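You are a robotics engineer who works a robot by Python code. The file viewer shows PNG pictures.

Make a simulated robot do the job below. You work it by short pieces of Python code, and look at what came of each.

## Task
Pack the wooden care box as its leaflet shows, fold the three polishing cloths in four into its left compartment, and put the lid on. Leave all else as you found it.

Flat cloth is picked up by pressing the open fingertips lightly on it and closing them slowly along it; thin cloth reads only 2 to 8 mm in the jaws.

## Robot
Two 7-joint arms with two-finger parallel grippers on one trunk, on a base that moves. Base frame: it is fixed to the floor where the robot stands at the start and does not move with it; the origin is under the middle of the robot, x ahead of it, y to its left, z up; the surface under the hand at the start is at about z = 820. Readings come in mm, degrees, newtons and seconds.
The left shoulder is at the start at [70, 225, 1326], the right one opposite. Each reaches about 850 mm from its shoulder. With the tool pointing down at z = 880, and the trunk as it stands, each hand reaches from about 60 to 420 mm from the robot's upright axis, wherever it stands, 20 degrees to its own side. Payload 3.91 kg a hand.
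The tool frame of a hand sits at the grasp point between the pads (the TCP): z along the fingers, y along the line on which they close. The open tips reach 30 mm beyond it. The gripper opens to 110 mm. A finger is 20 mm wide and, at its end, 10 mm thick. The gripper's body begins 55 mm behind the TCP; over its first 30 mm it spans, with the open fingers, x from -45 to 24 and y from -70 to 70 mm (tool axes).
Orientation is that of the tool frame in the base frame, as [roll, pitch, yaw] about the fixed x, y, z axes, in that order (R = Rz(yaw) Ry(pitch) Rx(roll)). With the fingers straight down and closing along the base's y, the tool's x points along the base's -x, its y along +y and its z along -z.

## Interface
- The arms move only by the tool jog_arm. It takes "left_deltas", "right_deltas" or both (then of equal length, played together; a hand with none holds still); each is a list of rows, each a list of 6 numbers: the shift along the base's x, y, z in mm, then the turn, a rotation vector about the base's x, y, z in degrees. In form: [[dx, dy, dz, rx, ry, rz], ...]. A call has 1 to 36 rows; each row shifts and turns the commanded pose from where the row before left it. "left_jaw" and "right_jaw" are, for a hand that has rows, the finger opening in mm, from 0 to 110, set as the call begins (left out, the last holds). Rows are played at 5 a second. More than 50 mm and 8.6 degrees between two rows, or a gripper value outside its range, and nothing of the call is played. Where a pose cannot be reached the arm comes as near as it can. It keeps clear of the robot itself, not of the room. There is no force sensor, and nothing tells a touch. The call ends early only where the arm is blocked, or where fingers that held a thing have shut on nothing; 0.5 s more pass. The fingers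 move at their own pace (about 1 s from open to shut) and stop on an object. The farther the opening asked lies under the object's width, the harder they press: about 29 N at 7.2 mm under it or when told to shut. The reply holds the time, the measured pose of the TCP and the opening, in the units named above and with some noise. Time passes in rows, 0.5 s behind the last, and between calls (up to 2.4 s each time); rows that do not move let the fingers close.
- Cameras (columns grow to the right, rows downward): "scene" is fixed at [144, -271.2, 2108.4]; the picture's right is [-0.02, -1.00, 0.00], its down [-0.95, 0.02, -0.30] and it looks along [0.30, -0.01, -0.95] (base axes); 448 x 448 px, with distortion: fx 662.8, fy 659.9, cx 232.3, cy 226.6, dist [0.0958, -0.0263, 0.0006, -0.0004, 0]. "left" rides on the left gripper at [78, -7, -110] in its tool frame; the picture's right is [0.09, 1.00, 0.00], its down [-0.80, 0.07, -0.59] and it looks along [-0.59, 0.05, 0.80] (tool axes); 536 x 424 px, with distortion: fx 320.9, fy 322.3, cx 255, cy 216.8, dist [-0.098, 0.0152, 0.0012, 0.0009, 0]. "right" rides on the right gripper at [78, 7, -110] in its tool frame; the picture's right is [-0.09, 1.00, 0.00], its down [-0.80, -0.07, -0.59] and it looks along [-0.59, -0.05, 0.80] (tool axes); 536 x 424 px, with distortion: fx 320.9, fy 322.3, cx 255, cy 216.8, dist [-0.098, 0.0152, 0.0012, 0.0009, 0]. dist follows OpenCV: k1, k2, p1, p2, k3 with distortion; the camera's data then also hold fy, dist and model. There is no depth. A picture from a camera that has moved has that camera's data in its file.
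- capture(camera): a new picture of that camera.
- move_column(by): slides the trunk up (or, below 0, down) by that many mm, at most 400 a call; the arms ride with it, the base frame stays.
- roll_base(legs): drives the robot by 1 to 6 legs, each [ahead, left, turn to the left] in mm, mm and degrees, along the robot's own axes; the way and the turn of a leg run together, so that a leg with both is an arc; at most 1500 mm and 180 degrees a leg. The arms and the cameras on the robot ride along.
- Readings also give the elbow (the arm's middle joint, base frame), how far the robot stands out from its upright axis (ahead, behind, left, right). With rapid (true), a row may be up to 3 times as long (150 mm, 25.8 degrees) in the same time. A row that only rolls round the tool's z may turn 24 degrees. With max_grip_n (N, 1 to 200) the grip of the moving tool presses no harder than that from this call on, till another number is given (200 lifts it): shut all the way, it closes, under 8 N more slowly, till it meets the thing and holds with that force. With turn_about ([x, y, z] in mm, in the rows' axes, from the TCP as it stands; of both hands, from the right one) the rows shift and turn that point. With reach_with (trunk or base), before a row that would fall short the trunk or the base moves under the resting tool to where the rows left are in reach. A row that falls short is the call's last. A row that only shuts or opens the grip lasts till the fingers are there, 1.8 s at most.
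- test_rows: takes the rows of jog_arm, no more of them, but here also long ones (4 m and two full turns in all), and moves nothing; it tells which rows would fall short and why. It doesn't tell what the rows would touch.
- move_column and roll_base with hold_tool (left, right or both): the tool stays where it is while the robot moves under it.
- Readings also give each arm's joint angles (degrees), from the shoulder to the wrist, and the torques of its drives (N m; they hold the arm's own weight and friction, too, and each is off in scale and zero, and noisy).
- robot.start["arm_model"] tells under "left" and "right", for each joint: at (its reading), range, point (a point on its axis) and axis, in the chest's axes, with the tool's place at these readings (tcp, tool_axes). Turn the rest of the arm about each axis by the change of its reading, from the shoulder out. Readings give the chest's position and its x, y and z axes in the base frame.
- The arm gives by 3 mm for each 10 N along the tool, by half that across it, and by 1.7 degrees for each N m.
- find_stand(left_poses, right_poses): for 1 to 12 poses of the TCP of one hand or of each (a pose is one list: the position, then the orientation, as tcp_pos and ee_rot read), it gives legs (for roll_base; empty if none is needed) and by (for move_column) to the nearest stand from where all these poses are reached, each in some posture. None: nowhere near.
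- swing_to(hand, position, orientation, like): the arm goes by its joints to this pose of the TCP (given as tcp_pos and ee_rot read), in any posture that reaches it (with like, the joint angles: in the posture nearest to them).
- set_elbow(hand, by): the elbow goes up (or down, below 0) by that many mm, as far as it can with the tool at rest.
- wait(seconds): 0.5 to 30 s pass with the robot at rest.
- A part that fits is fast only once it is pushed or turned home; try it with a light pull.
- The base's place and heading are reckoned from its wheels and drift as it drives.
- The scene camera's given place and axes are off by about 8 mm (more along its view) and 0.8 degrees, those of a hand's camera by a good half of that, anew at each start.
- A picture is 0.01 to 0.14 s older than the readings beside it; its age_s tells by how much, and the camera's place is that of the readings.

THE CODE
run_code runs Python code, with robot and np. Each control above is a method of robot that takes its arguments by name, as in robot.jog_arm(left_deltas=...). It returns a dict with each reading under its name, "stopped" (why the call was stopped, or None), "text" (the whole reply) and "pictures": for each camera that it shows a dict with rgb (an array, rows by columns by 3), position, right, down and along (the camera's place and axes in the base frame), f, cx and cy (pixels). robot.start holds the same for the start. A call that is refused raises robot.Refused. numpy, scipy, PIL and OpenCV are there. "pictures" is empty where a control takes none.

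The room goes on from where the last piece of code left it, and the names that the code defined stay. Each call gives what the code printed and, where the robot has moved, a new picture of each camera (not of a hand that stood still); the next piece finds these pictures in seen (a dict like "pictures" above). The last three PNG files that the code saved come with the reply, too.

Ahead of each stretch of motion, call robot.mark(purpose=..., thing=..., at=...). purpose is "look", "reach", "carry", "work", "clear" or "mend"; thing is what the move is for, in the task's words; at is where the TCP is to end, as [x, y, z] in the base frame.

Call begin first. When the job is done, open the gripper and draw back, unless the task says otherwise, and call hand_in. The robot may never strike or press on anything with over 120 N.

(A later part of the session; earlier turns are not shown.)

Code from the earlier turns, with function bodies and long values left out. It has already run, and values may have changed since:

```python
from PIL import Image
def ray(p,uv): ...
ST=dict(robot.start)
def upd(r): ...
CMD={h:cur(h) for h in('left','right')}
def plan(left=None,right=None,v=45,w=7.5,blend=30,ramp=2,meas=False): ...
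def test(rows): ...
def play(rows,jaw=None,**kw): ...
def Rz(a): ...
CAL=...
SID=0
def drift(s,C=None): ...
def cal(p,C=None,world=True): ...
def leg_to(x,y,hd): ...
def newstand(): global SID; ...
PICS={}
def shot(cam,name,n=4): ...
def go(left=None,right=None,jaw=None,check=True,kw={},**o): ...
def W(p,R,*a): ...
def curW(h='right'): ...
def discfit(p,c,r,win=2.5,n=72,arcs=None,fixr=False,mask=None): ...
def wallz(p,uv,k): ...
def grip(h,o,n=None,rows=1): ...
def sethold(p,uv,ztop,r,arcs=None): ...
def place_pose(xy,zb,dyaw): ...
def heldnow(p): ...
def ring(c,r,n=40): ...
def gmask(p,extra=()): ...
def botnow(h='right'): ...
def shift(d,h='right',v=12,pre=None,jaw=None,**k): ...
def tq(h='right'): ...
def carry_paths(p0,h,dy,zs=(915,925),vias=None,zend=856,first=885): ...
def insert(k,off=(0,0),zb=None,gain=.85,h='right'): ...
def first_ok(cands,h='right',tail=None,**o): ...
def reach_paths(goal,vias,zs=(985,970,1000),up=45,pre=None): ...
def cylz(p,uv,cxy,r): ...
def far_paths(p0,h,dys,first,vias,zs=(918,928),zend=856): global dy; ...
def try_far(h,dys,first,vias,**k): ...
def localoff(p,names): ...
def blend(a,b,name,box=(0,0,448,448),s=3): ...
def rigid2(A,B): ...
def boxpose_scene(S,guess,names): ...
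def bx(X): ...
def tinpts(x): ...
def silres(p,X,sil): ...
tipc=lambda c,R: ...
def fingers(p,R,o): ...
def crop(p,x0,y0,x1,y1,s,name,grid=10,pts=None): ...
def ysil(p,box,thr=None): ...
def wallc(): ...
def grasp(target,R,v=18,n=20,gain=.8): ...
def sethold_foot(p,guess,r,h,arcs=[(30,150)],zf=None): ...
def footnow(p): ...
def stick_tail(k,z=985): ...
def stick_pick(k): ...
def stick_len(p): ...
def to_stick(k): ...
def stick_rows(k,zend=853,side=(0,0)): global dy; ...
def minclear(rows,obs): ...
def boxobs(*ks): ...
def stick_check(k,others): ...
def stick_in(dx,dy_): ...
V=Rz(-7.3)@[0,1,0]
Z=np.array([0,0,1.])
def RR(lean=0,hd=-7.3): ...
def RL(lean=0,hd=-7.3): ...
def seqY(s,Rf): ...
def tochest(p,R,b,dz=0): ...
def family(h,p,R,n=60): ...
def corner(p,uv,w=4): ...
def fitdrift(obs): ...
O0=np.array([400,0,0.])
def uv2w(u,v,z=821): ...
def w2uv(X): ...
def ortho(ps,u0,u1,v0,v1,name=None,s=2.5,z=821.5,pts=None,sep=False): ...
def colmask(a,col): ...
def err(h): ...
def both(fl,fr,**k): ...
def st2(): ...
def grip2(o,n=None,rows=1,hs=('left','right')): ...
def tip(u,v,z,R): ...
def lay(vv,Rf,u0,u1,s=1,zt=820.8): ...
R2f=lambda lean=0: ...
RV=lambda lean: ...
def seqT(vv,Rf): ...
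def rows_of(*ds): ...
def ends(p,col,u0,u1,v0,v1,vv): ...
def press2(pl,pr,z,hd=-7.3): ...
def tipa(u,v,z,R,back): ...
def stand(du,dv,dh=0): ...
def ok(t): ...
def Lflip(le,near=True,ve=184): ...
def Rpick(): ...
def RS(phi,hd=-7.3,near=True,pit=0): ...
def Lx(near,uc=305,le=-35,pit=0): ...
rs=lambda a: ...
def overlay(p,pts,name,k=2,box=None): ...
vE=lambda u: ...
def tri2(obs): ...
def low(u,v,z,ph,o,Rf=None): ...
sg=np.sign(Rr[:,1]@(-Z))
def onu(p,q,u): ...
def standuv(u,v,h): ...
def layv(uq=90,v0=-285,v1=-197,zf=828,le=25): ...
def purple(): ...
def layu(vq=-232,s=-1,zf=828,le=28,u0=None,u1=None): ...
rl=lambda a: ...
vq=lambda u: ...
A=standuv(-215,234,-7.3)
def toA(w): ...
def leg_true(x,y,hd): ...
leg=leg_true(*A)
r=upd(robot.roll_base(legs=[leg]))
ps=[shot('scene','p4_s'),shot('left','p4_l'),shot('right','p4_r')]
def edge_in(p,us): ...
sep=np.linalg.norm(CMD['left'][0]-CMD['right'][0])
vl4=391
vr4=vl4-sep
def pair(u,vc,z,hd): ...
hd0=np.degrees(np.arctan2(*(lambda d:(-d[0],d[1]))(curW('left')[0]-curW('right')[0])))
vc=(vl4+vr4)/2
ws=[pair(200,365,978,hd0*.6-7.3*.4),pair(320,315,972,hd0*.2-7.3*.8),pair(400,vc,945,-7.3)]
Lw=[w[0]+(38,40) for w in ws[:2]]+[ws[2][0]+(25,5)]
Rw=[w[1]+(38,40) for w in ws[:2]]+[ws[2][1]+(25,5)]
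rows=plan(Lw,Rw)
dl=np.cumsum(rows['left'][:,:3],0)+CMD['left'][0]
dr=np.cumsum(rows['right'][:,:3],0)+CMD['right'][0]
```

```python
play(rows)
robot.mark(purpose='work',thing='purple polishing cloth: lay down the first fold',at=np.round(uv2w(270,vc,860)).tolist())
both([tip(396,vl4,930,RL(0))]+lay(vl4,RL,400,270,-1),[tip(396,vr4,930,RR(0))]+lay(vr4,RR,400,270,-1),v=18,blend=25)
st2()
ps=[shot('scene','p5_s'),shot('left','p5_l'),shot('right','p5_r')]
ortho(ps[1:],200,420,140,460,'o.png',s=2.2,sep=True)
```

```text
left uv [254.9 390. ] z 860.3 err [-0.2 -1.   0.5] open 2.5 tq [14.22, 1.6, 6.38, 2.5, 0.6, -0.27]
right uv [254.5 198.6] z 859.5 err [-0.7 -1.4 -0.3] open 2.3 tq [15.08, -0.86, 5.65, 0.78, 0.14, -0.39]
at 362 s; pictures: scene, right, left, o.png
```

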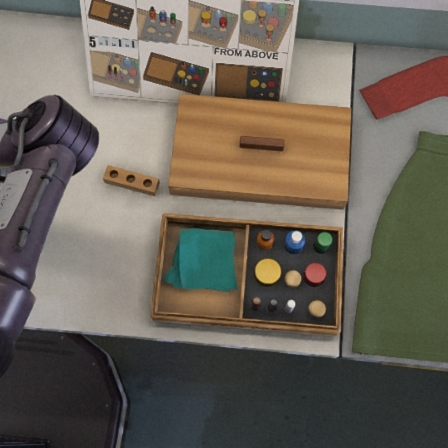

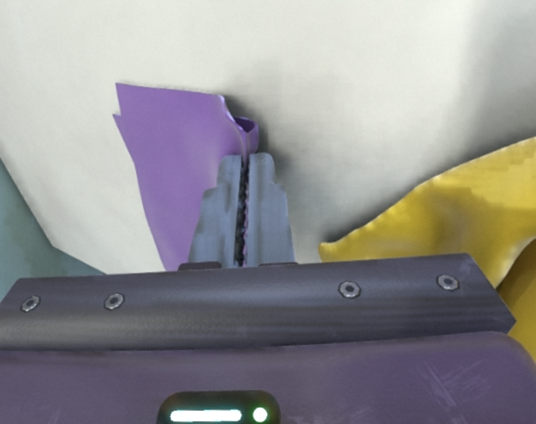

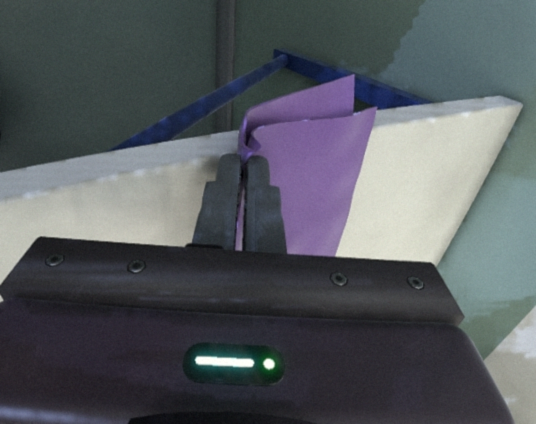

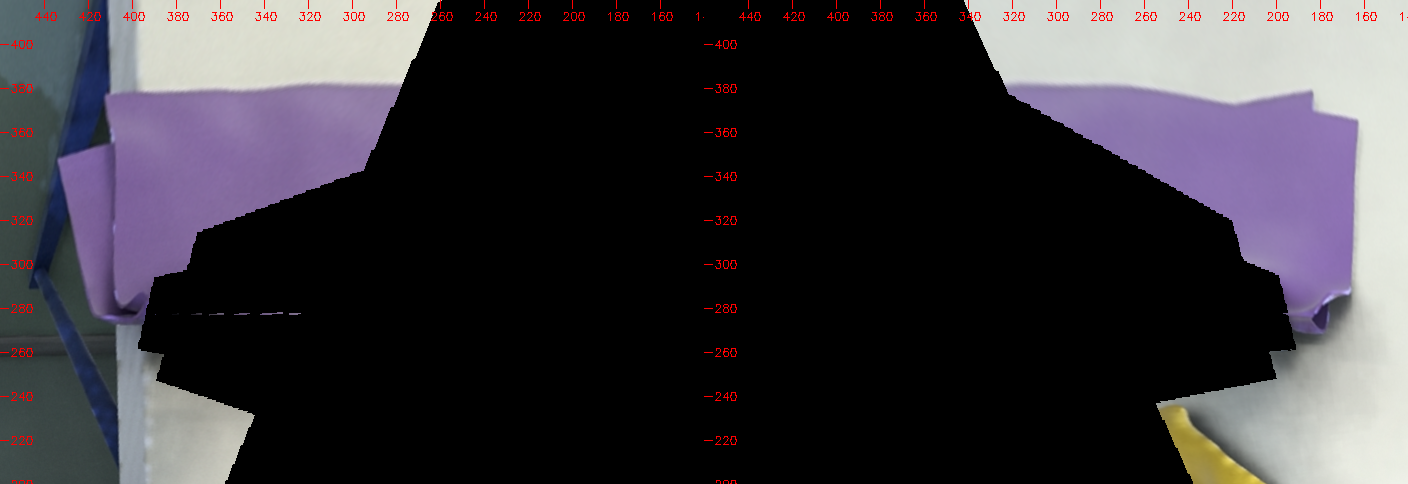

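```python
both([tip(268,vl4+6,834,RL(-30))],[tip(268,vr4+6,834,RR(-30))],v=6,ramp=1,check=False)
robot.mark(purpose='clear',thing='purple polishing cloth',at=np.round(uv2w(240,vc,950)).tolist())
grip2(22)
both([tip(254,vl4+6,856,RL(-30)),tip(255,vl4-5,935,RL(-10))],[tip(254,vr4+6,856,RR(-30)),tip(250,vr4+10,935,RR(-10))],v=25,blend=20)
st2()
ps=[shot('scene','p6_s'),shot('left','p6_l'),shot('right','p6_r')]
ortho(ps[1:],200,420,140,460,'o.png',s=2.2,sep=True)
```

```text
left uv [249.6 385.3] z 965.4 err [-0.2 -0.7  0.9] open 22.5 tq [13.76, 0.0, 7.44, 0.53, 0.18, -0.02]
right uv [244.9 209. ] z 965.0 err [-0.  -1.1  0.5] open 22.3 tq [16.72, 0.92, 6.7, 0.1, -0.12, -0.21]
at 365 s; pictures: scene, right, left, o.png
```

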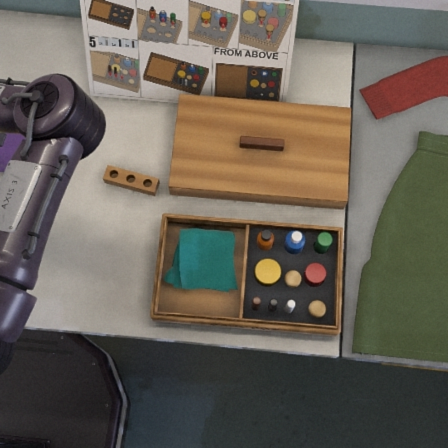

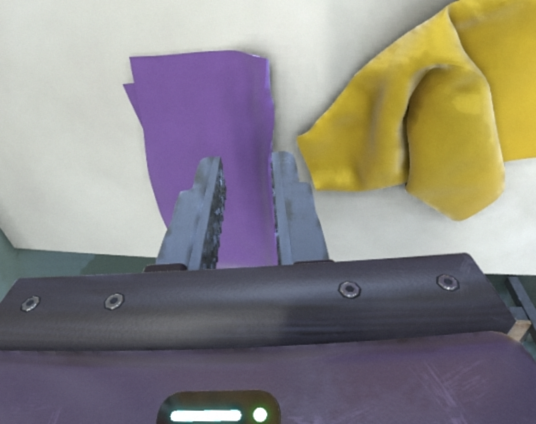

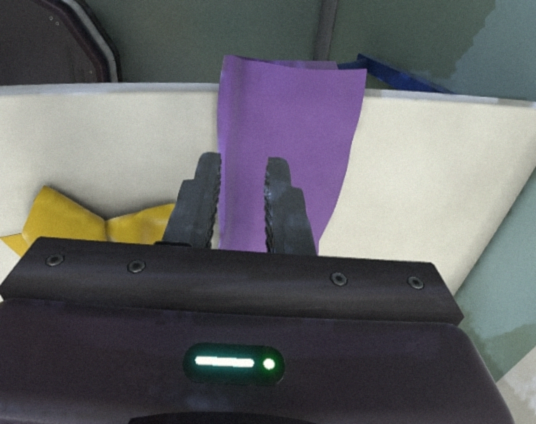

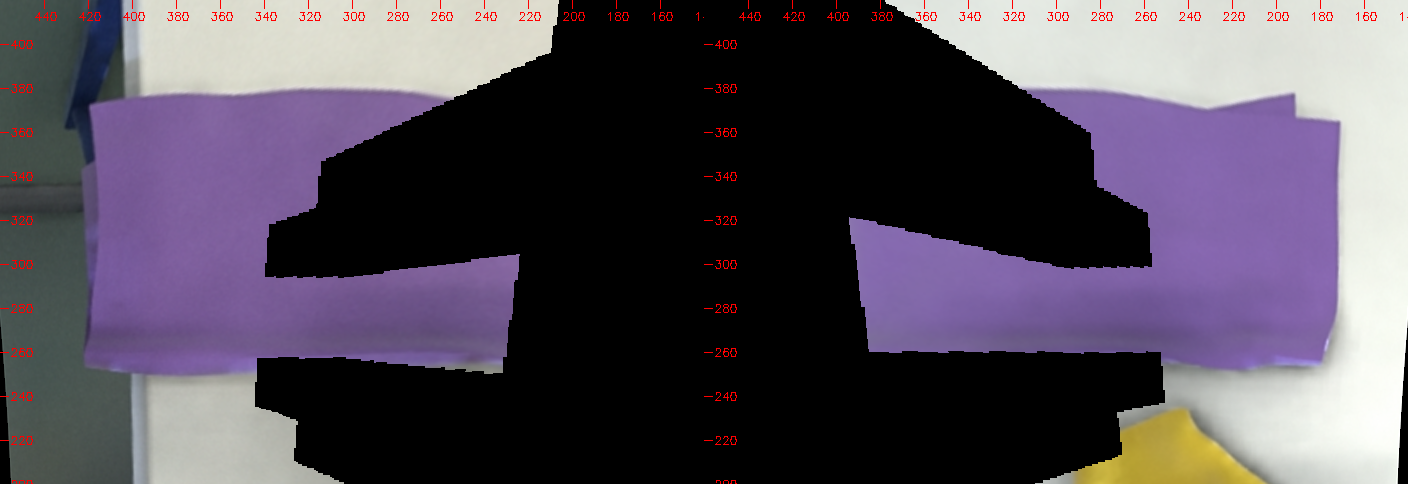

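```python
uc=313
robot.mark(purpose='reach',thing='purple polishing cloth: overhanging end',at=np.round(uv2w(uc,425,838)).tolist())
o=64
go(left=[tipa(uc,395,829,rs(48),90)+(45,35),low(uc,452,800,64,o)+(25,5)],right=[W(uv2w(170,-30,1040),RR(0))],jaw={'left':o})
st2()
p=shot('left','p7_l')
vE=lambda u:395.5+3*(u-240)/140
overlay(p,[([uv2w(u,vE(u),820.8) for u in range(200,440,10)],(255,0,0)),([uv2w(u,417,815) for u in range(253,380,10)],(255,255,0)),([uv2w(u,417,797) for u in range(253,380,10)],(0,255,255))],'a.png',4,(170,0,420,260))
```

```text
left uv [310.1 463.6] z 841.9 err [-0.4 -1.2  0. ] open 63.9 tq [14.91, 5.68, 4.88, 0.84, 0.17, 0.82]
right uv [170.7 -32.5] z 1039.9 err [ 0.4 -2.6 -0.1] open 22.3 tq [10.87, -3.5, 6.15, -0.35, -0.12, -0.01]
at 370 s; pictures: scene, right, left, a.png
```

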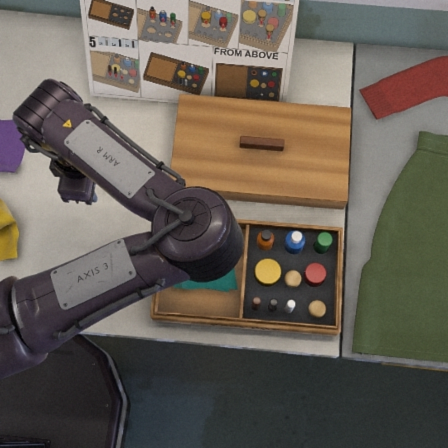

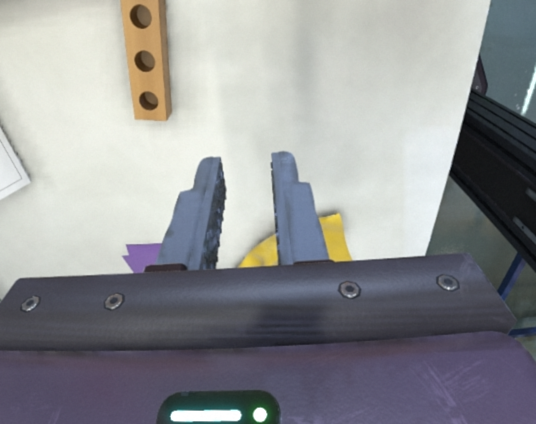

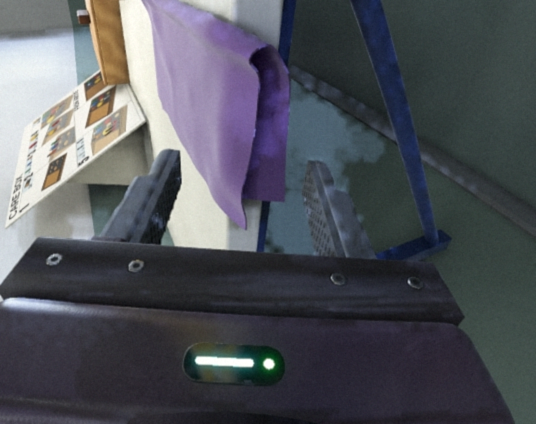

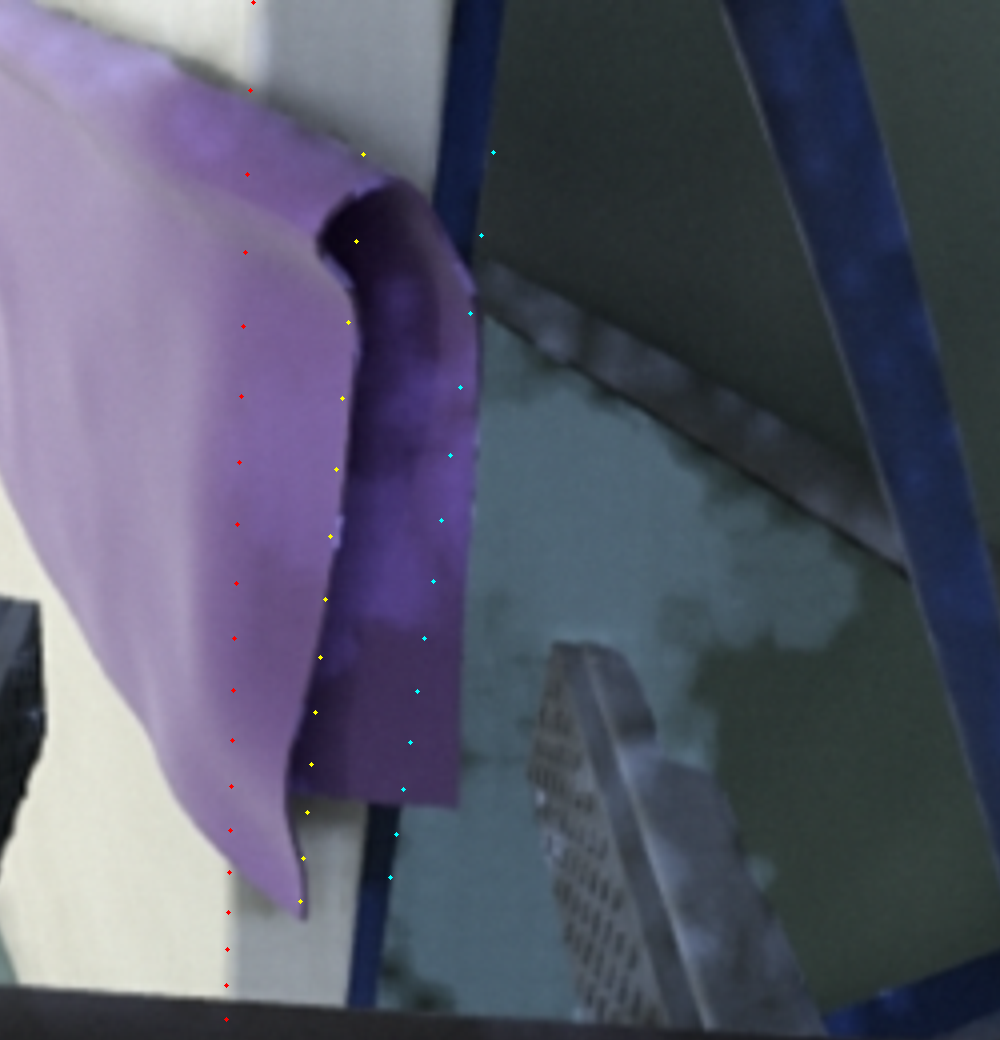

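```python
Image.fromarray(PICS['p6_l']['rgb']).crop((200,40,400,110)).resize((1400,490),Image.BICUBIC).save('a.png')
p6,p7=PICS['p6_l'],PICS['p7_l']
print('lower far corner',tri2([(p6,(336,62)),(p7,(170+457/4-.5,805/4-.5))]))
print('upper far corner',tri2([(p6,(367,69)),(p7,(170+303/4-.5,918/4-.5))]))
for q in ((170+478/4,400/4),(170+470/4,520/4),(170+463/4,640/4)):
    c=cal(p7);d=ray(c,q)[0];o_=np.array(c['position'])
    print([np.round(np.r_[w2uv(X),X[2]],1).tolist() for X in [o_+d*((v-(o_-O0)@V)/(d@V)) for v in (404,412,420)]])
```

```text
lower far corner (array([360.6, 416. , 784.5]), array([-0.2,  0.1, -0. ,  0.2]))
upper far corner (array([376.9, 417.7, 814.5]), array([-0.3,  0.2, -0. ,  0.3]))
[[291.3, 404.0, 784.8], [287.7, 412.0, 790.1], [284.1, 420.0, 795.5]]
[[311.5, 404.0, 782.8], [306.9, 412.0, 788.3], [302.2, 420.0, 793.7]]
[[334.5, 404.0, 780.4], [328.7, 412.0, 785.9], [323.0, 420.0, 791.5]]
at 370 s; pictures: a.png
```

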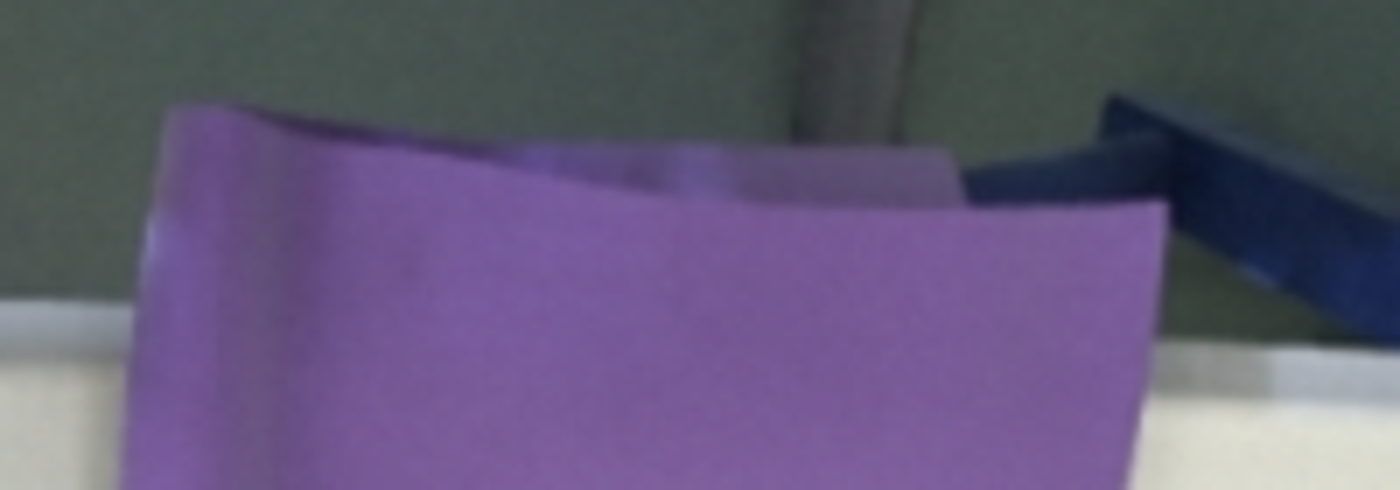

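```python
L=[low(uc,432,780,69,o)+(20,8),low(uc,401,778,70,o)+(14,4),low(uc,404,792,68,o)+(10,3),low(uc,408.5,800,66,o)+(8,)]
go(left=L,ramp=1,w=5)
p0=shot('left','p8_l');st2()
pp,Rr=curW('left');print('P',w2uv(pp+Rr[:,2]*30),(pp+Rr[:,2]*30)[2])
pts=[([pp+Rr@[0,o/2*sg,z] for z in (30,20,10,0,-10)],(255,0,0))]
overlay(p0,pts,'b.png',4,(150,0,400,260))
```

```text
left uv [310.8 421.4] z 841.4 err [ 0.2 -1.4  0. ] open 63.9 tq [15.47, 4.64, 4.64, 0.98, 0.18, 0.99]
right uv [170.8 -32.6] z 1039.8 err [ 0.5 -2.7 -0.2] open 22.3 tq [11.19, -3.37, 6.09, -0.49, -0.1, 0.05]
P [313.4 394.2] 829.1575485050707
at 372 s; pictures: scene, left, b.png
```

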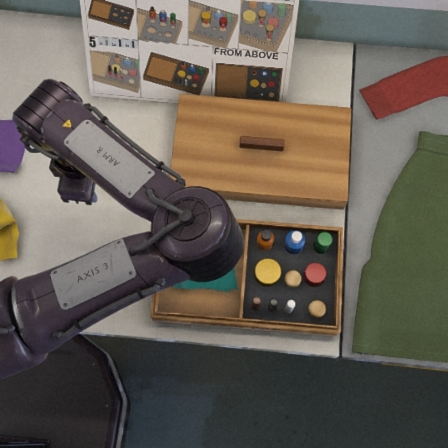

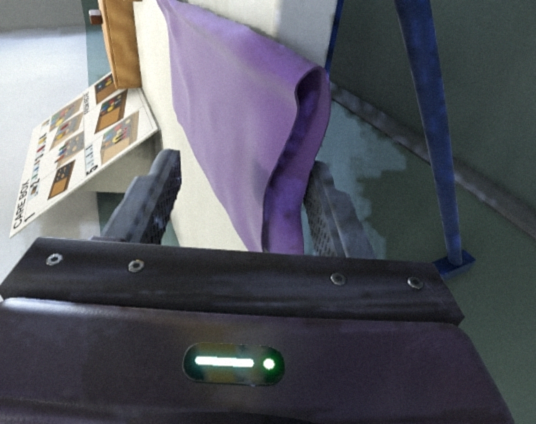

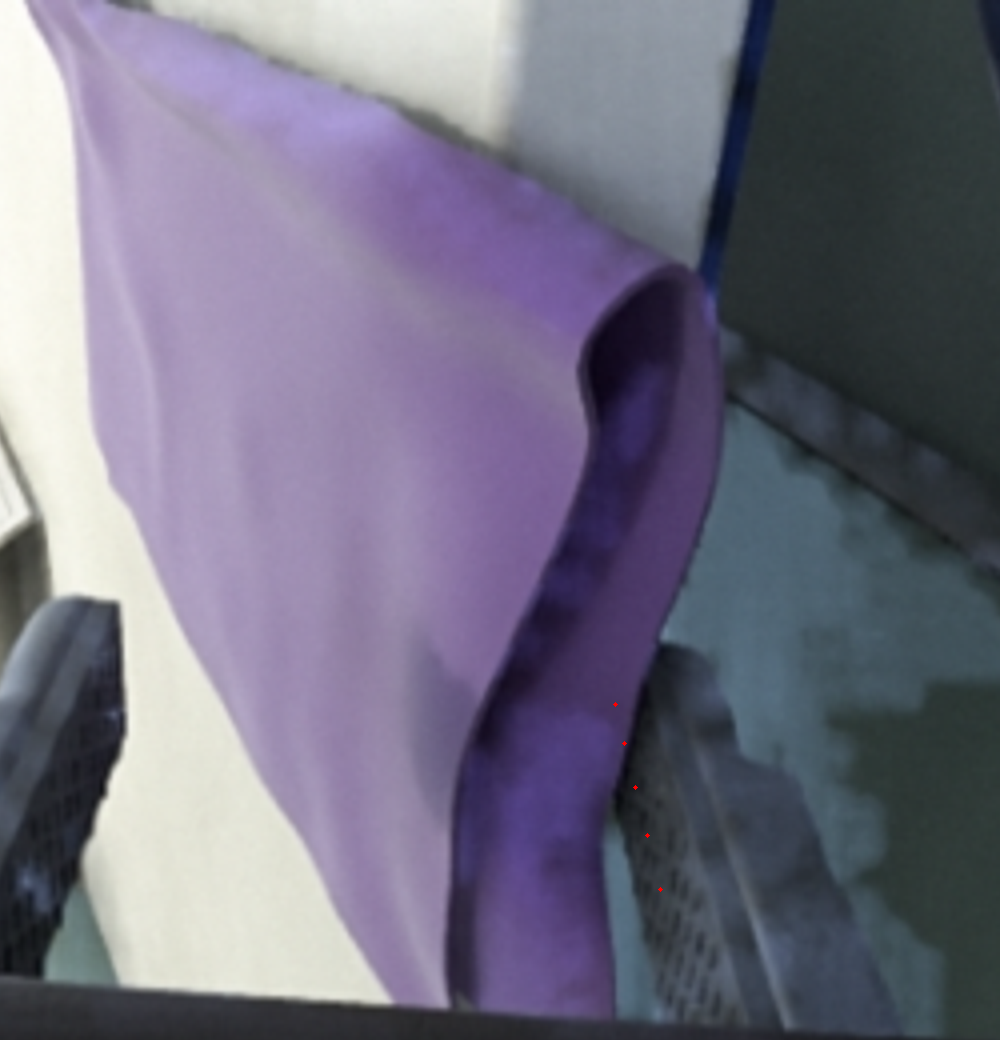

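```python
shift(V*1.5,'left',v=3,jaw={'left':0},kw=dict(max_grip_n=12));print(ST['left_opening'])
grip('left',0,20);st2()
p=shot('left','p9_l')
pp,Rr=curW('left')
pts=[([pp+Rr@[x,0,z] for x in (10,) for z in (30,25,20,15,10,5,0)],(255,0,0))]
overlay(p,pts,'a.png',5,(160,20,340,250))
```

```text
47.1
left uv [310.4 423. ] z 840.9 err [-0.2 -1.3 -0.5] open 12.0 tq [15.7, 4.51, 5.07, 1.56, 0.26, 1.01]
right uv [170.7 -32.6] z 1039.8 err [ 0.4 -2.7 -0.2] open 22.3 tq [11.3, -2.89, 6.09, -0.4, -0.11, 0.04]
at 374 s; pictures: scene, left, a.png
```

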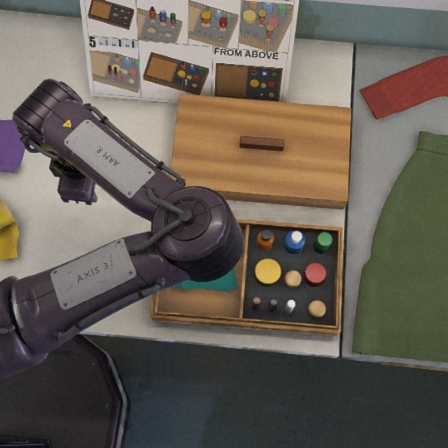

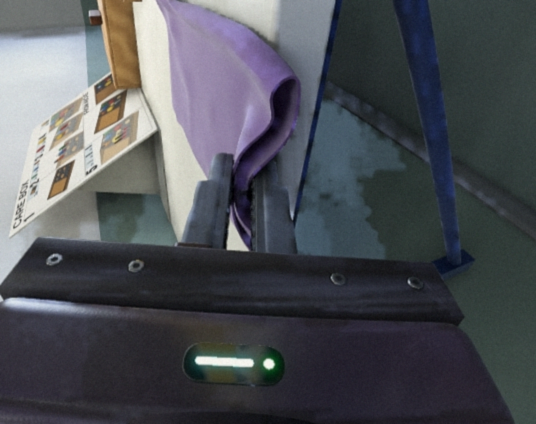

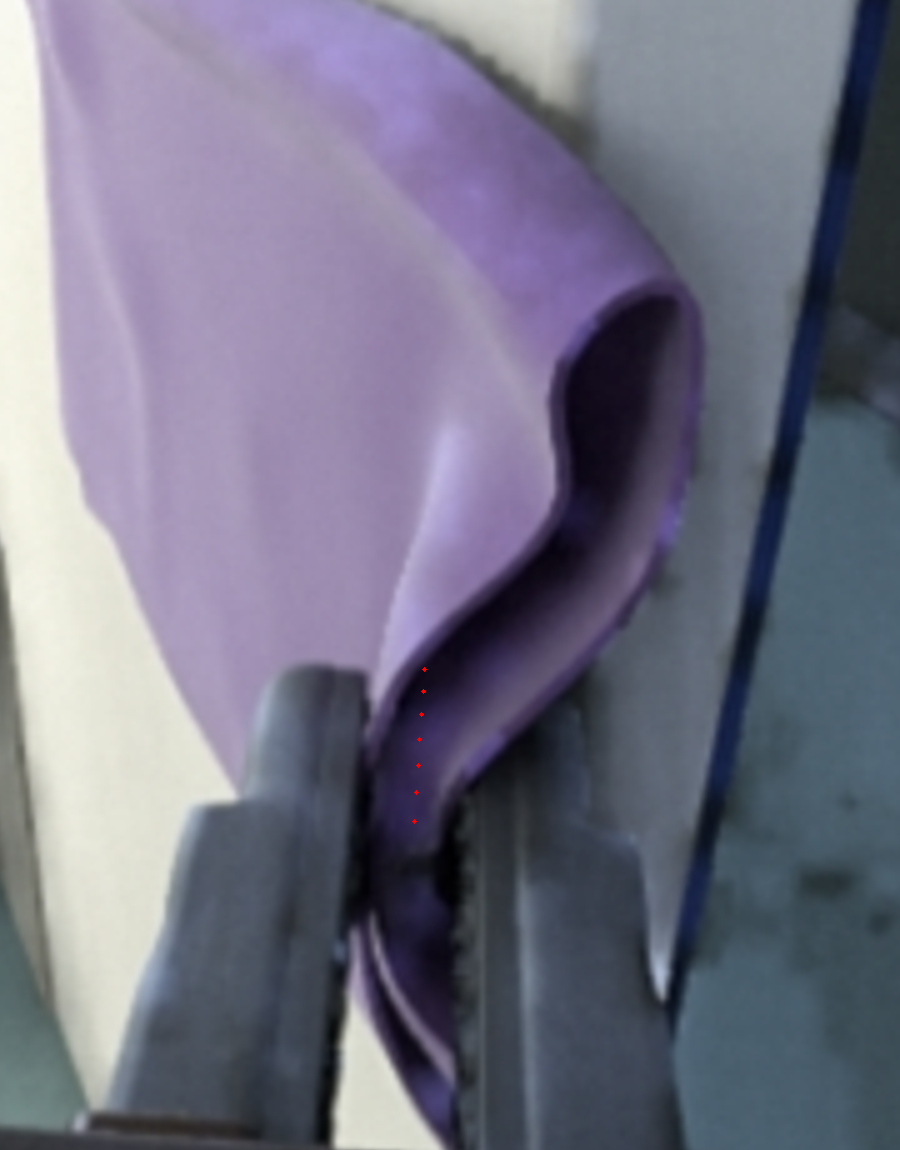

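```python
grip('left',0,20);print(ST['left_opening'])
p=shot('left','p10_l')
overlay(p,pts,'a.png',5,(160,20,340,250))
```

```text
8.3
at 375 s; pictures: scene, a.png
```

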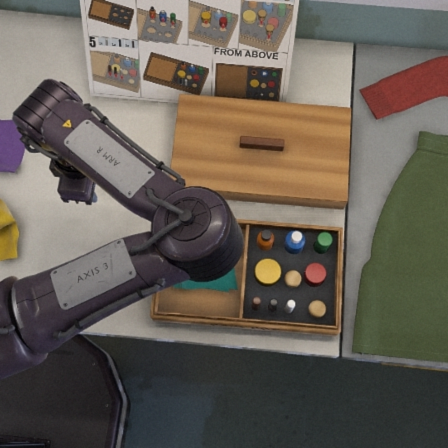

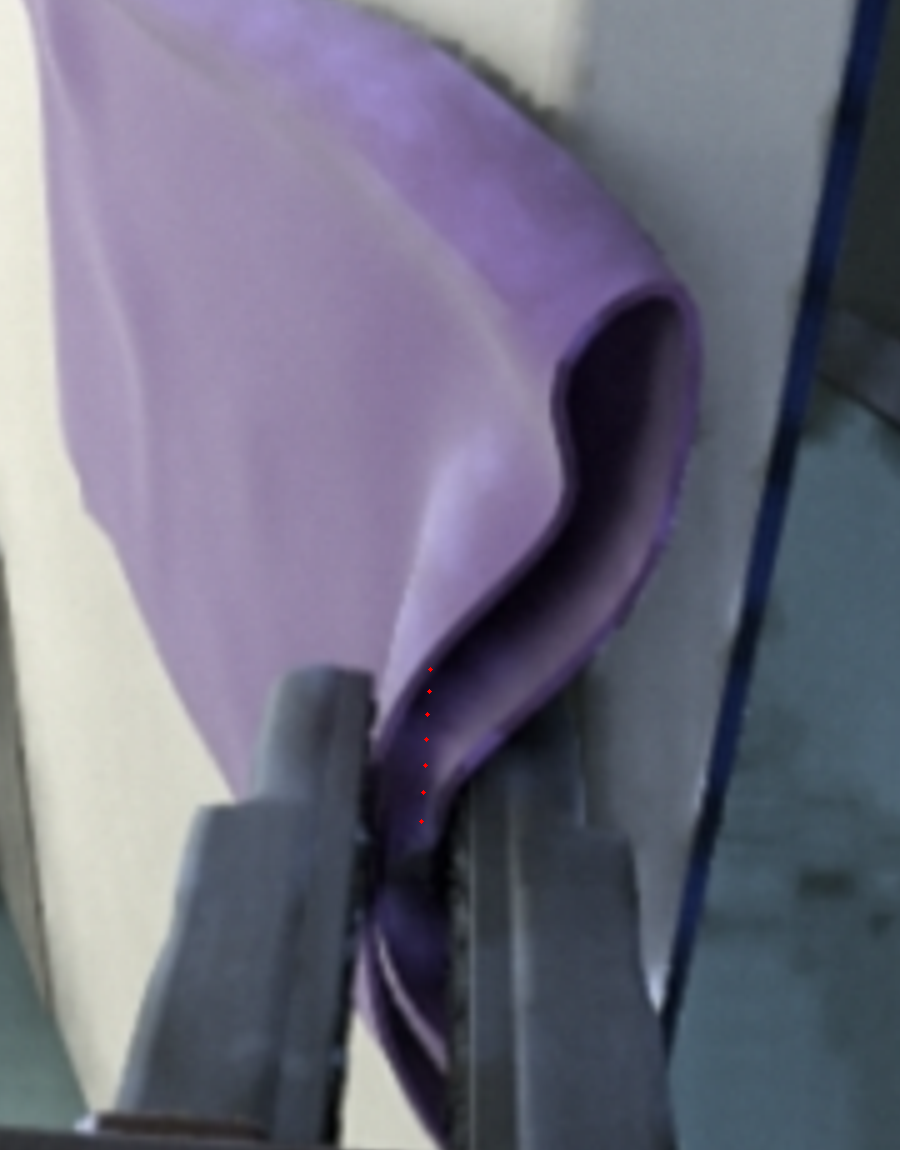

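```python
robot.mark(purpose='mend',thing='purple polishing cloth: straighten the curled edge in the jaws',at=np.round(curW('left')[0]+7*V).tolist())
grip('left',30)
shift(V*7-Z*3,'left',v=5)
p0=shot('left','p11_l')
grip('left',0,20);print(ST['left_opening'])
p=shot('left','p12_l')
pp,Rr=curW('left')
pts=[([pp+Rr@[x,0,z] for x in (10,) for z in (30,25,20,15,10,5,0)],(255,0,0))]
overlay(p0,pts,'b.png',4,(160,20,340,250));overlay(p,pts,'a.png',4,(160,20,340,250))
```

```text
3.2
at 378 s; pictures: scene, left, b.png, a.png
```

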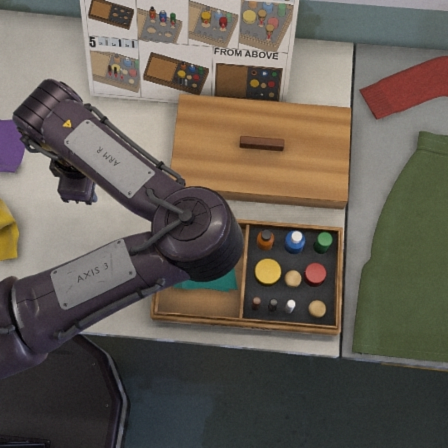

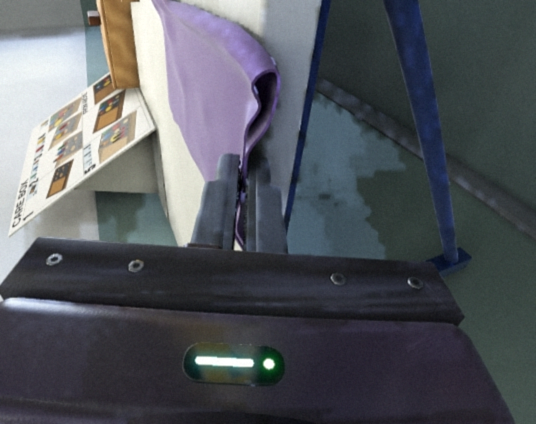

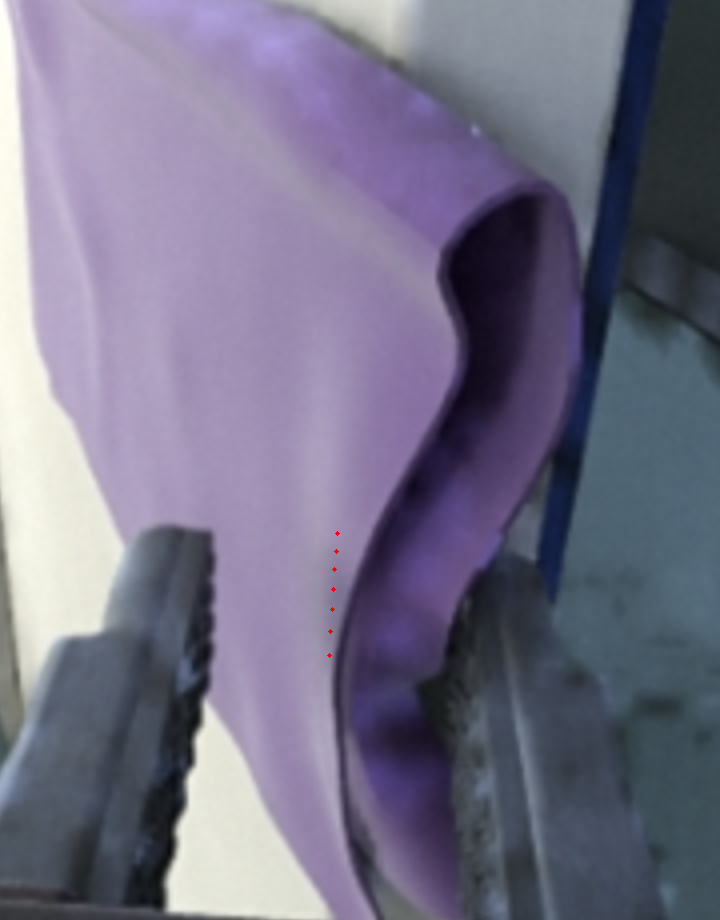

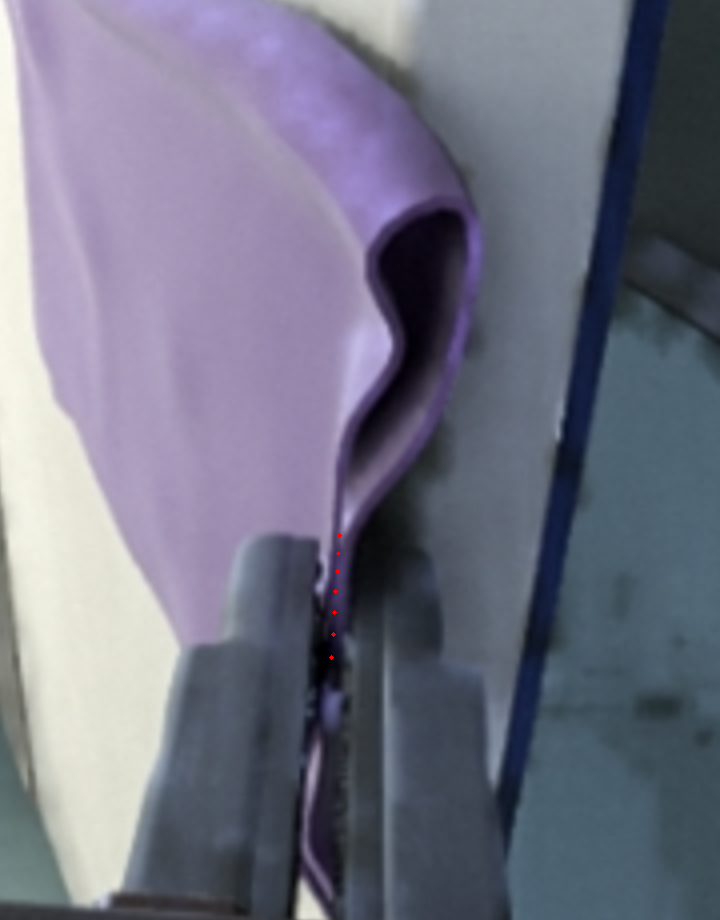

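```python
robot.mark(purpose='work',thing='purple polishing cloth: second fold',at=np.round(uv2w(uc,330,868)).tolist())
go(left=[tip(uc,428,860,rs(55)),tip(uc,486,910,rs(38))],v=16,w=6,blend=25)
st2()
p=shot('left','p13_l');ortho([p],200,420,200,520,'o.png',s=3)
```

```text
left uv [310.5 502.9] z 934.0 err [-0.1 -1.5  0.4] open 3.5 tq [14.18, 5.22, 7.85, 1.57, 0.52, 0.54]
right uv [171.  -32.3] z 1039.8 err [ 0.8 -2.4 -0.2] open 22.3 tq [11.54, -2.37, 6.12, 0.01, -0.15, 0.03]
at 381 s; pictures: scene, left, o.png
```

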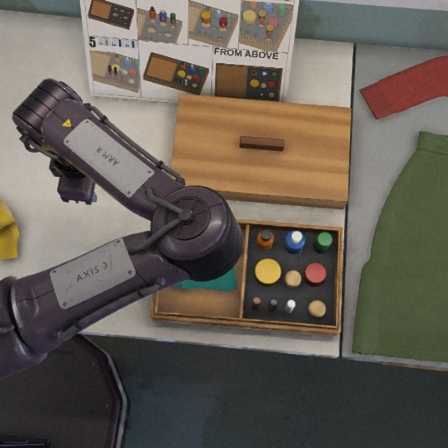

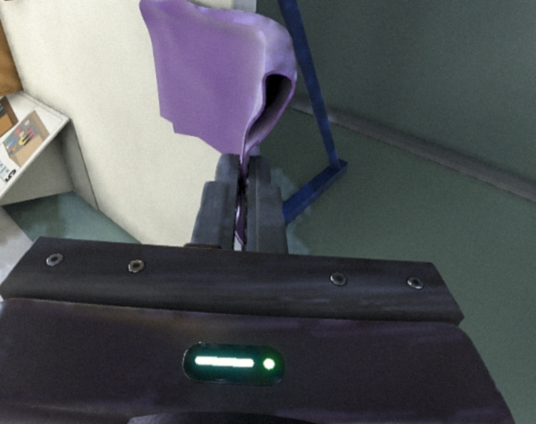

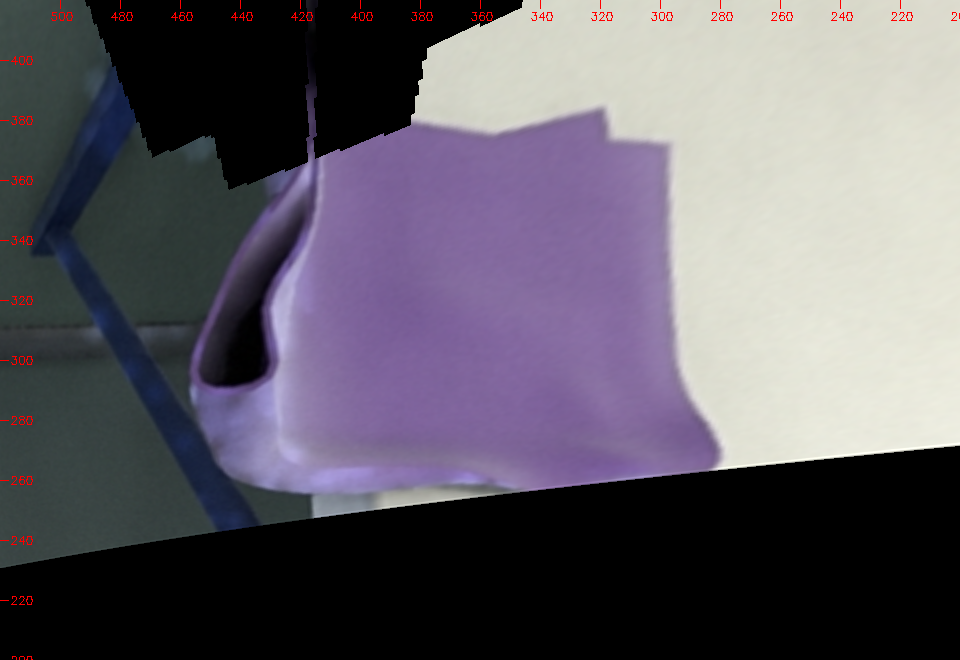

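```python
go(left=[tip(uc,490,918,rs(34))+(12,4),tip(uc+2,458,930,rs(16)),tip(uc+3,423,921,rs(-2)),tip(uc+3,386,888,rs(-16)),tip(uc+3,358,862,rs(-24)),tip(uc+3,341,844,rs(-28))+(12,)],v=16,w=5,blend=18)
st2()
p=shot('left','p14_l');ortho([p],200,420,200,520,'o.png',s=3)
```

```text
left uv [313.7 325.9] z 870.7 err [ 0.2 -1.1  0.3] open 3.2 tq [17.88, -0.85, 4.45, -0.84, -0.69, -0.25]
right uv [170.8 -33.6] z 1039.5 err [ 0.4 -3.7 -0.5] open 22.3 tq [11.45, -2.59, 6.17, -0.32, -0.11, 0.06]
at 385 s; pictures: scene, left, o.png
```

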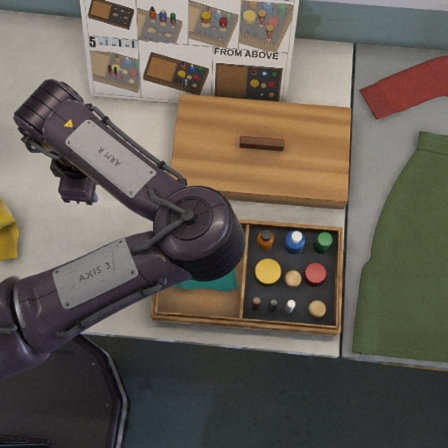

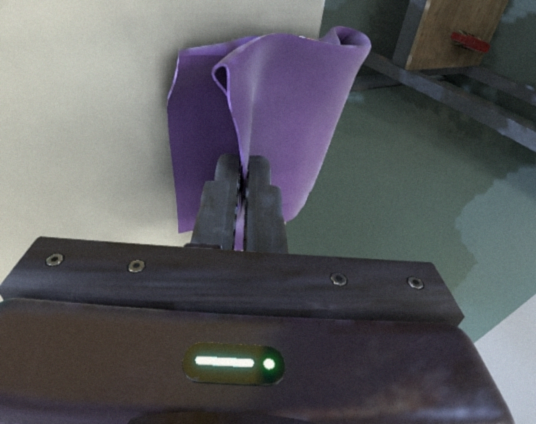

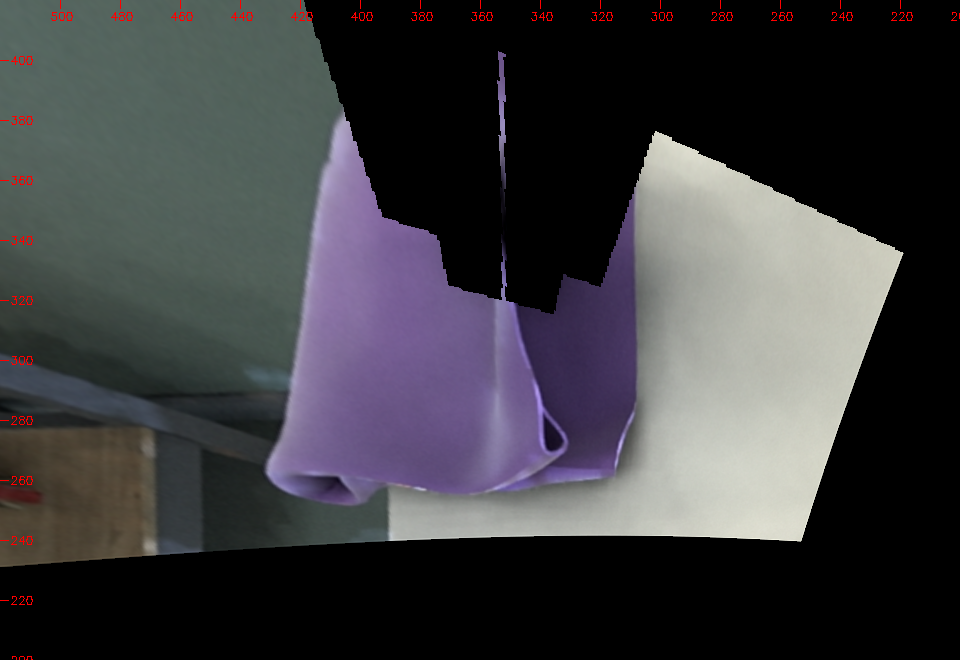

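```python
robot.mark(purpose='clear',thing='purple polishing cloth',at=np.round(uv2w(uc,305,905)).tolist())
go(left=[tip(uc+3,337,841,rs(-29))],v=5,ramp=1,jaw={'left':22},check=False)
go(left=[tip(uc+3,310,853,rs(-24))+(12,6),tip(uc+3,305,884,rs(-12))+(20,10)],w=5,ramp=1)
p1=shot('left','p15_l')
robot.mark(purpose='reach',thing='purple polishing cloth, folded: overhanging fold',at=np.round(uv2w(uc,470,850)).tolist())
o=70
go(left=[tip(uc,395,908,rs(22)),tip(uc,450,872,rs(52)),low(uc,462,800,66,o)],jaw={'left':o},v=35,w=7)
st2()
p=shot('left','p16_l');ortho([p1],200,420,240,480,'o.png',s=2.5)
overlay(p,[([uv2w(u,vE(u),820.8) for u in range(200,440,10)],(255,0,0)),([uv2w(u,428,821) for u in range(253,380,10)],(255,255,0)),([uv2w(u,420,797) for u in range(253,380,10)],(0,255,255))],'a.png',4,(170,0,420,260))
```

```text
left uv [310.5 474.1] z 844.1 err [-0. -1. -0.] open 69.5 tq [15.16, 5.08, 4.7, -0.47, 0.41, 0.83]
right uv [170.8 -32.4] z 1039.8 err [ 0.5 -2.5 -0.2] open 22.3 tq [11.26, -3.32, 5.99, -0.34, -0.12, 0.04]
at 392 s; pictures: scene, left, o.png, a.png
```

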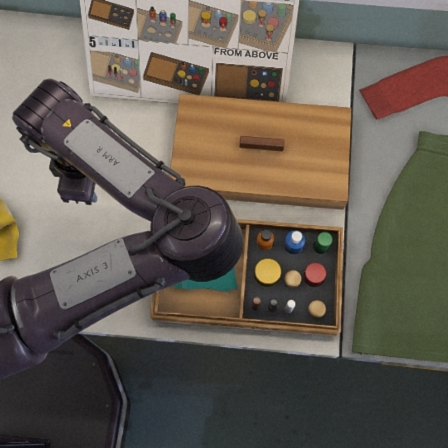

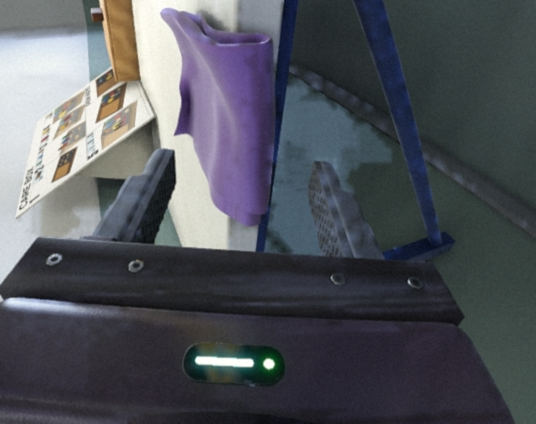

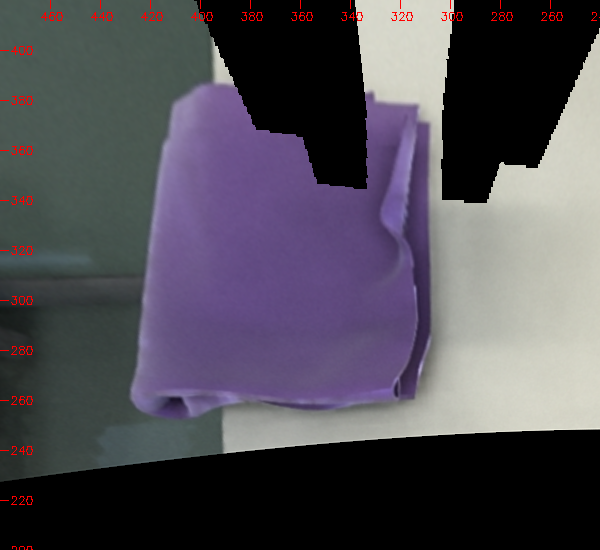

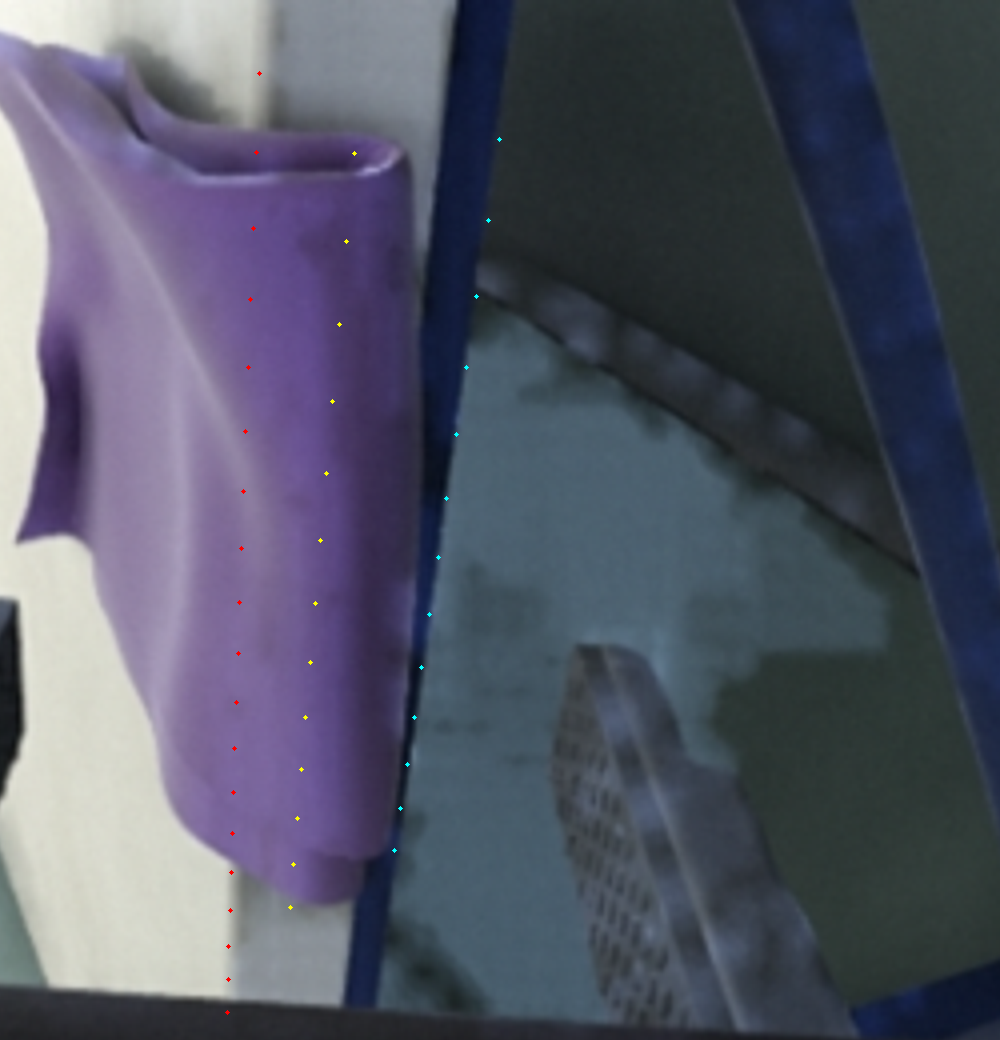

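```python
ug=314
L=[low(ug,436,786,72,o)+(20,8),low(ug,401.5,785,73,o)+(14,4),low(ug,405,797,72,o)+(10,)]
go(left=L,ramp=1,w=5)
p0=shot('left','p17_l')
pp,Rr=curW('left');P=pp+Rr[:,2]*30;print('P',w2uv(P),P[2],'clear',Rr[:,2]@(uv2w(ug,397.5,820.8)-P))
pts=[([pp+Rr@[0,o/2*sg,z] for z in (30,20,10,0,-10)],(255,0,0))]
overlay(p0,pts,'b.png',4,(150,0,400,260))
```

```text
P [313.3 392.7] 830.4824611691014 clear -1.5164972255955376
at 393 s; pictures: scene, left, b.png
```

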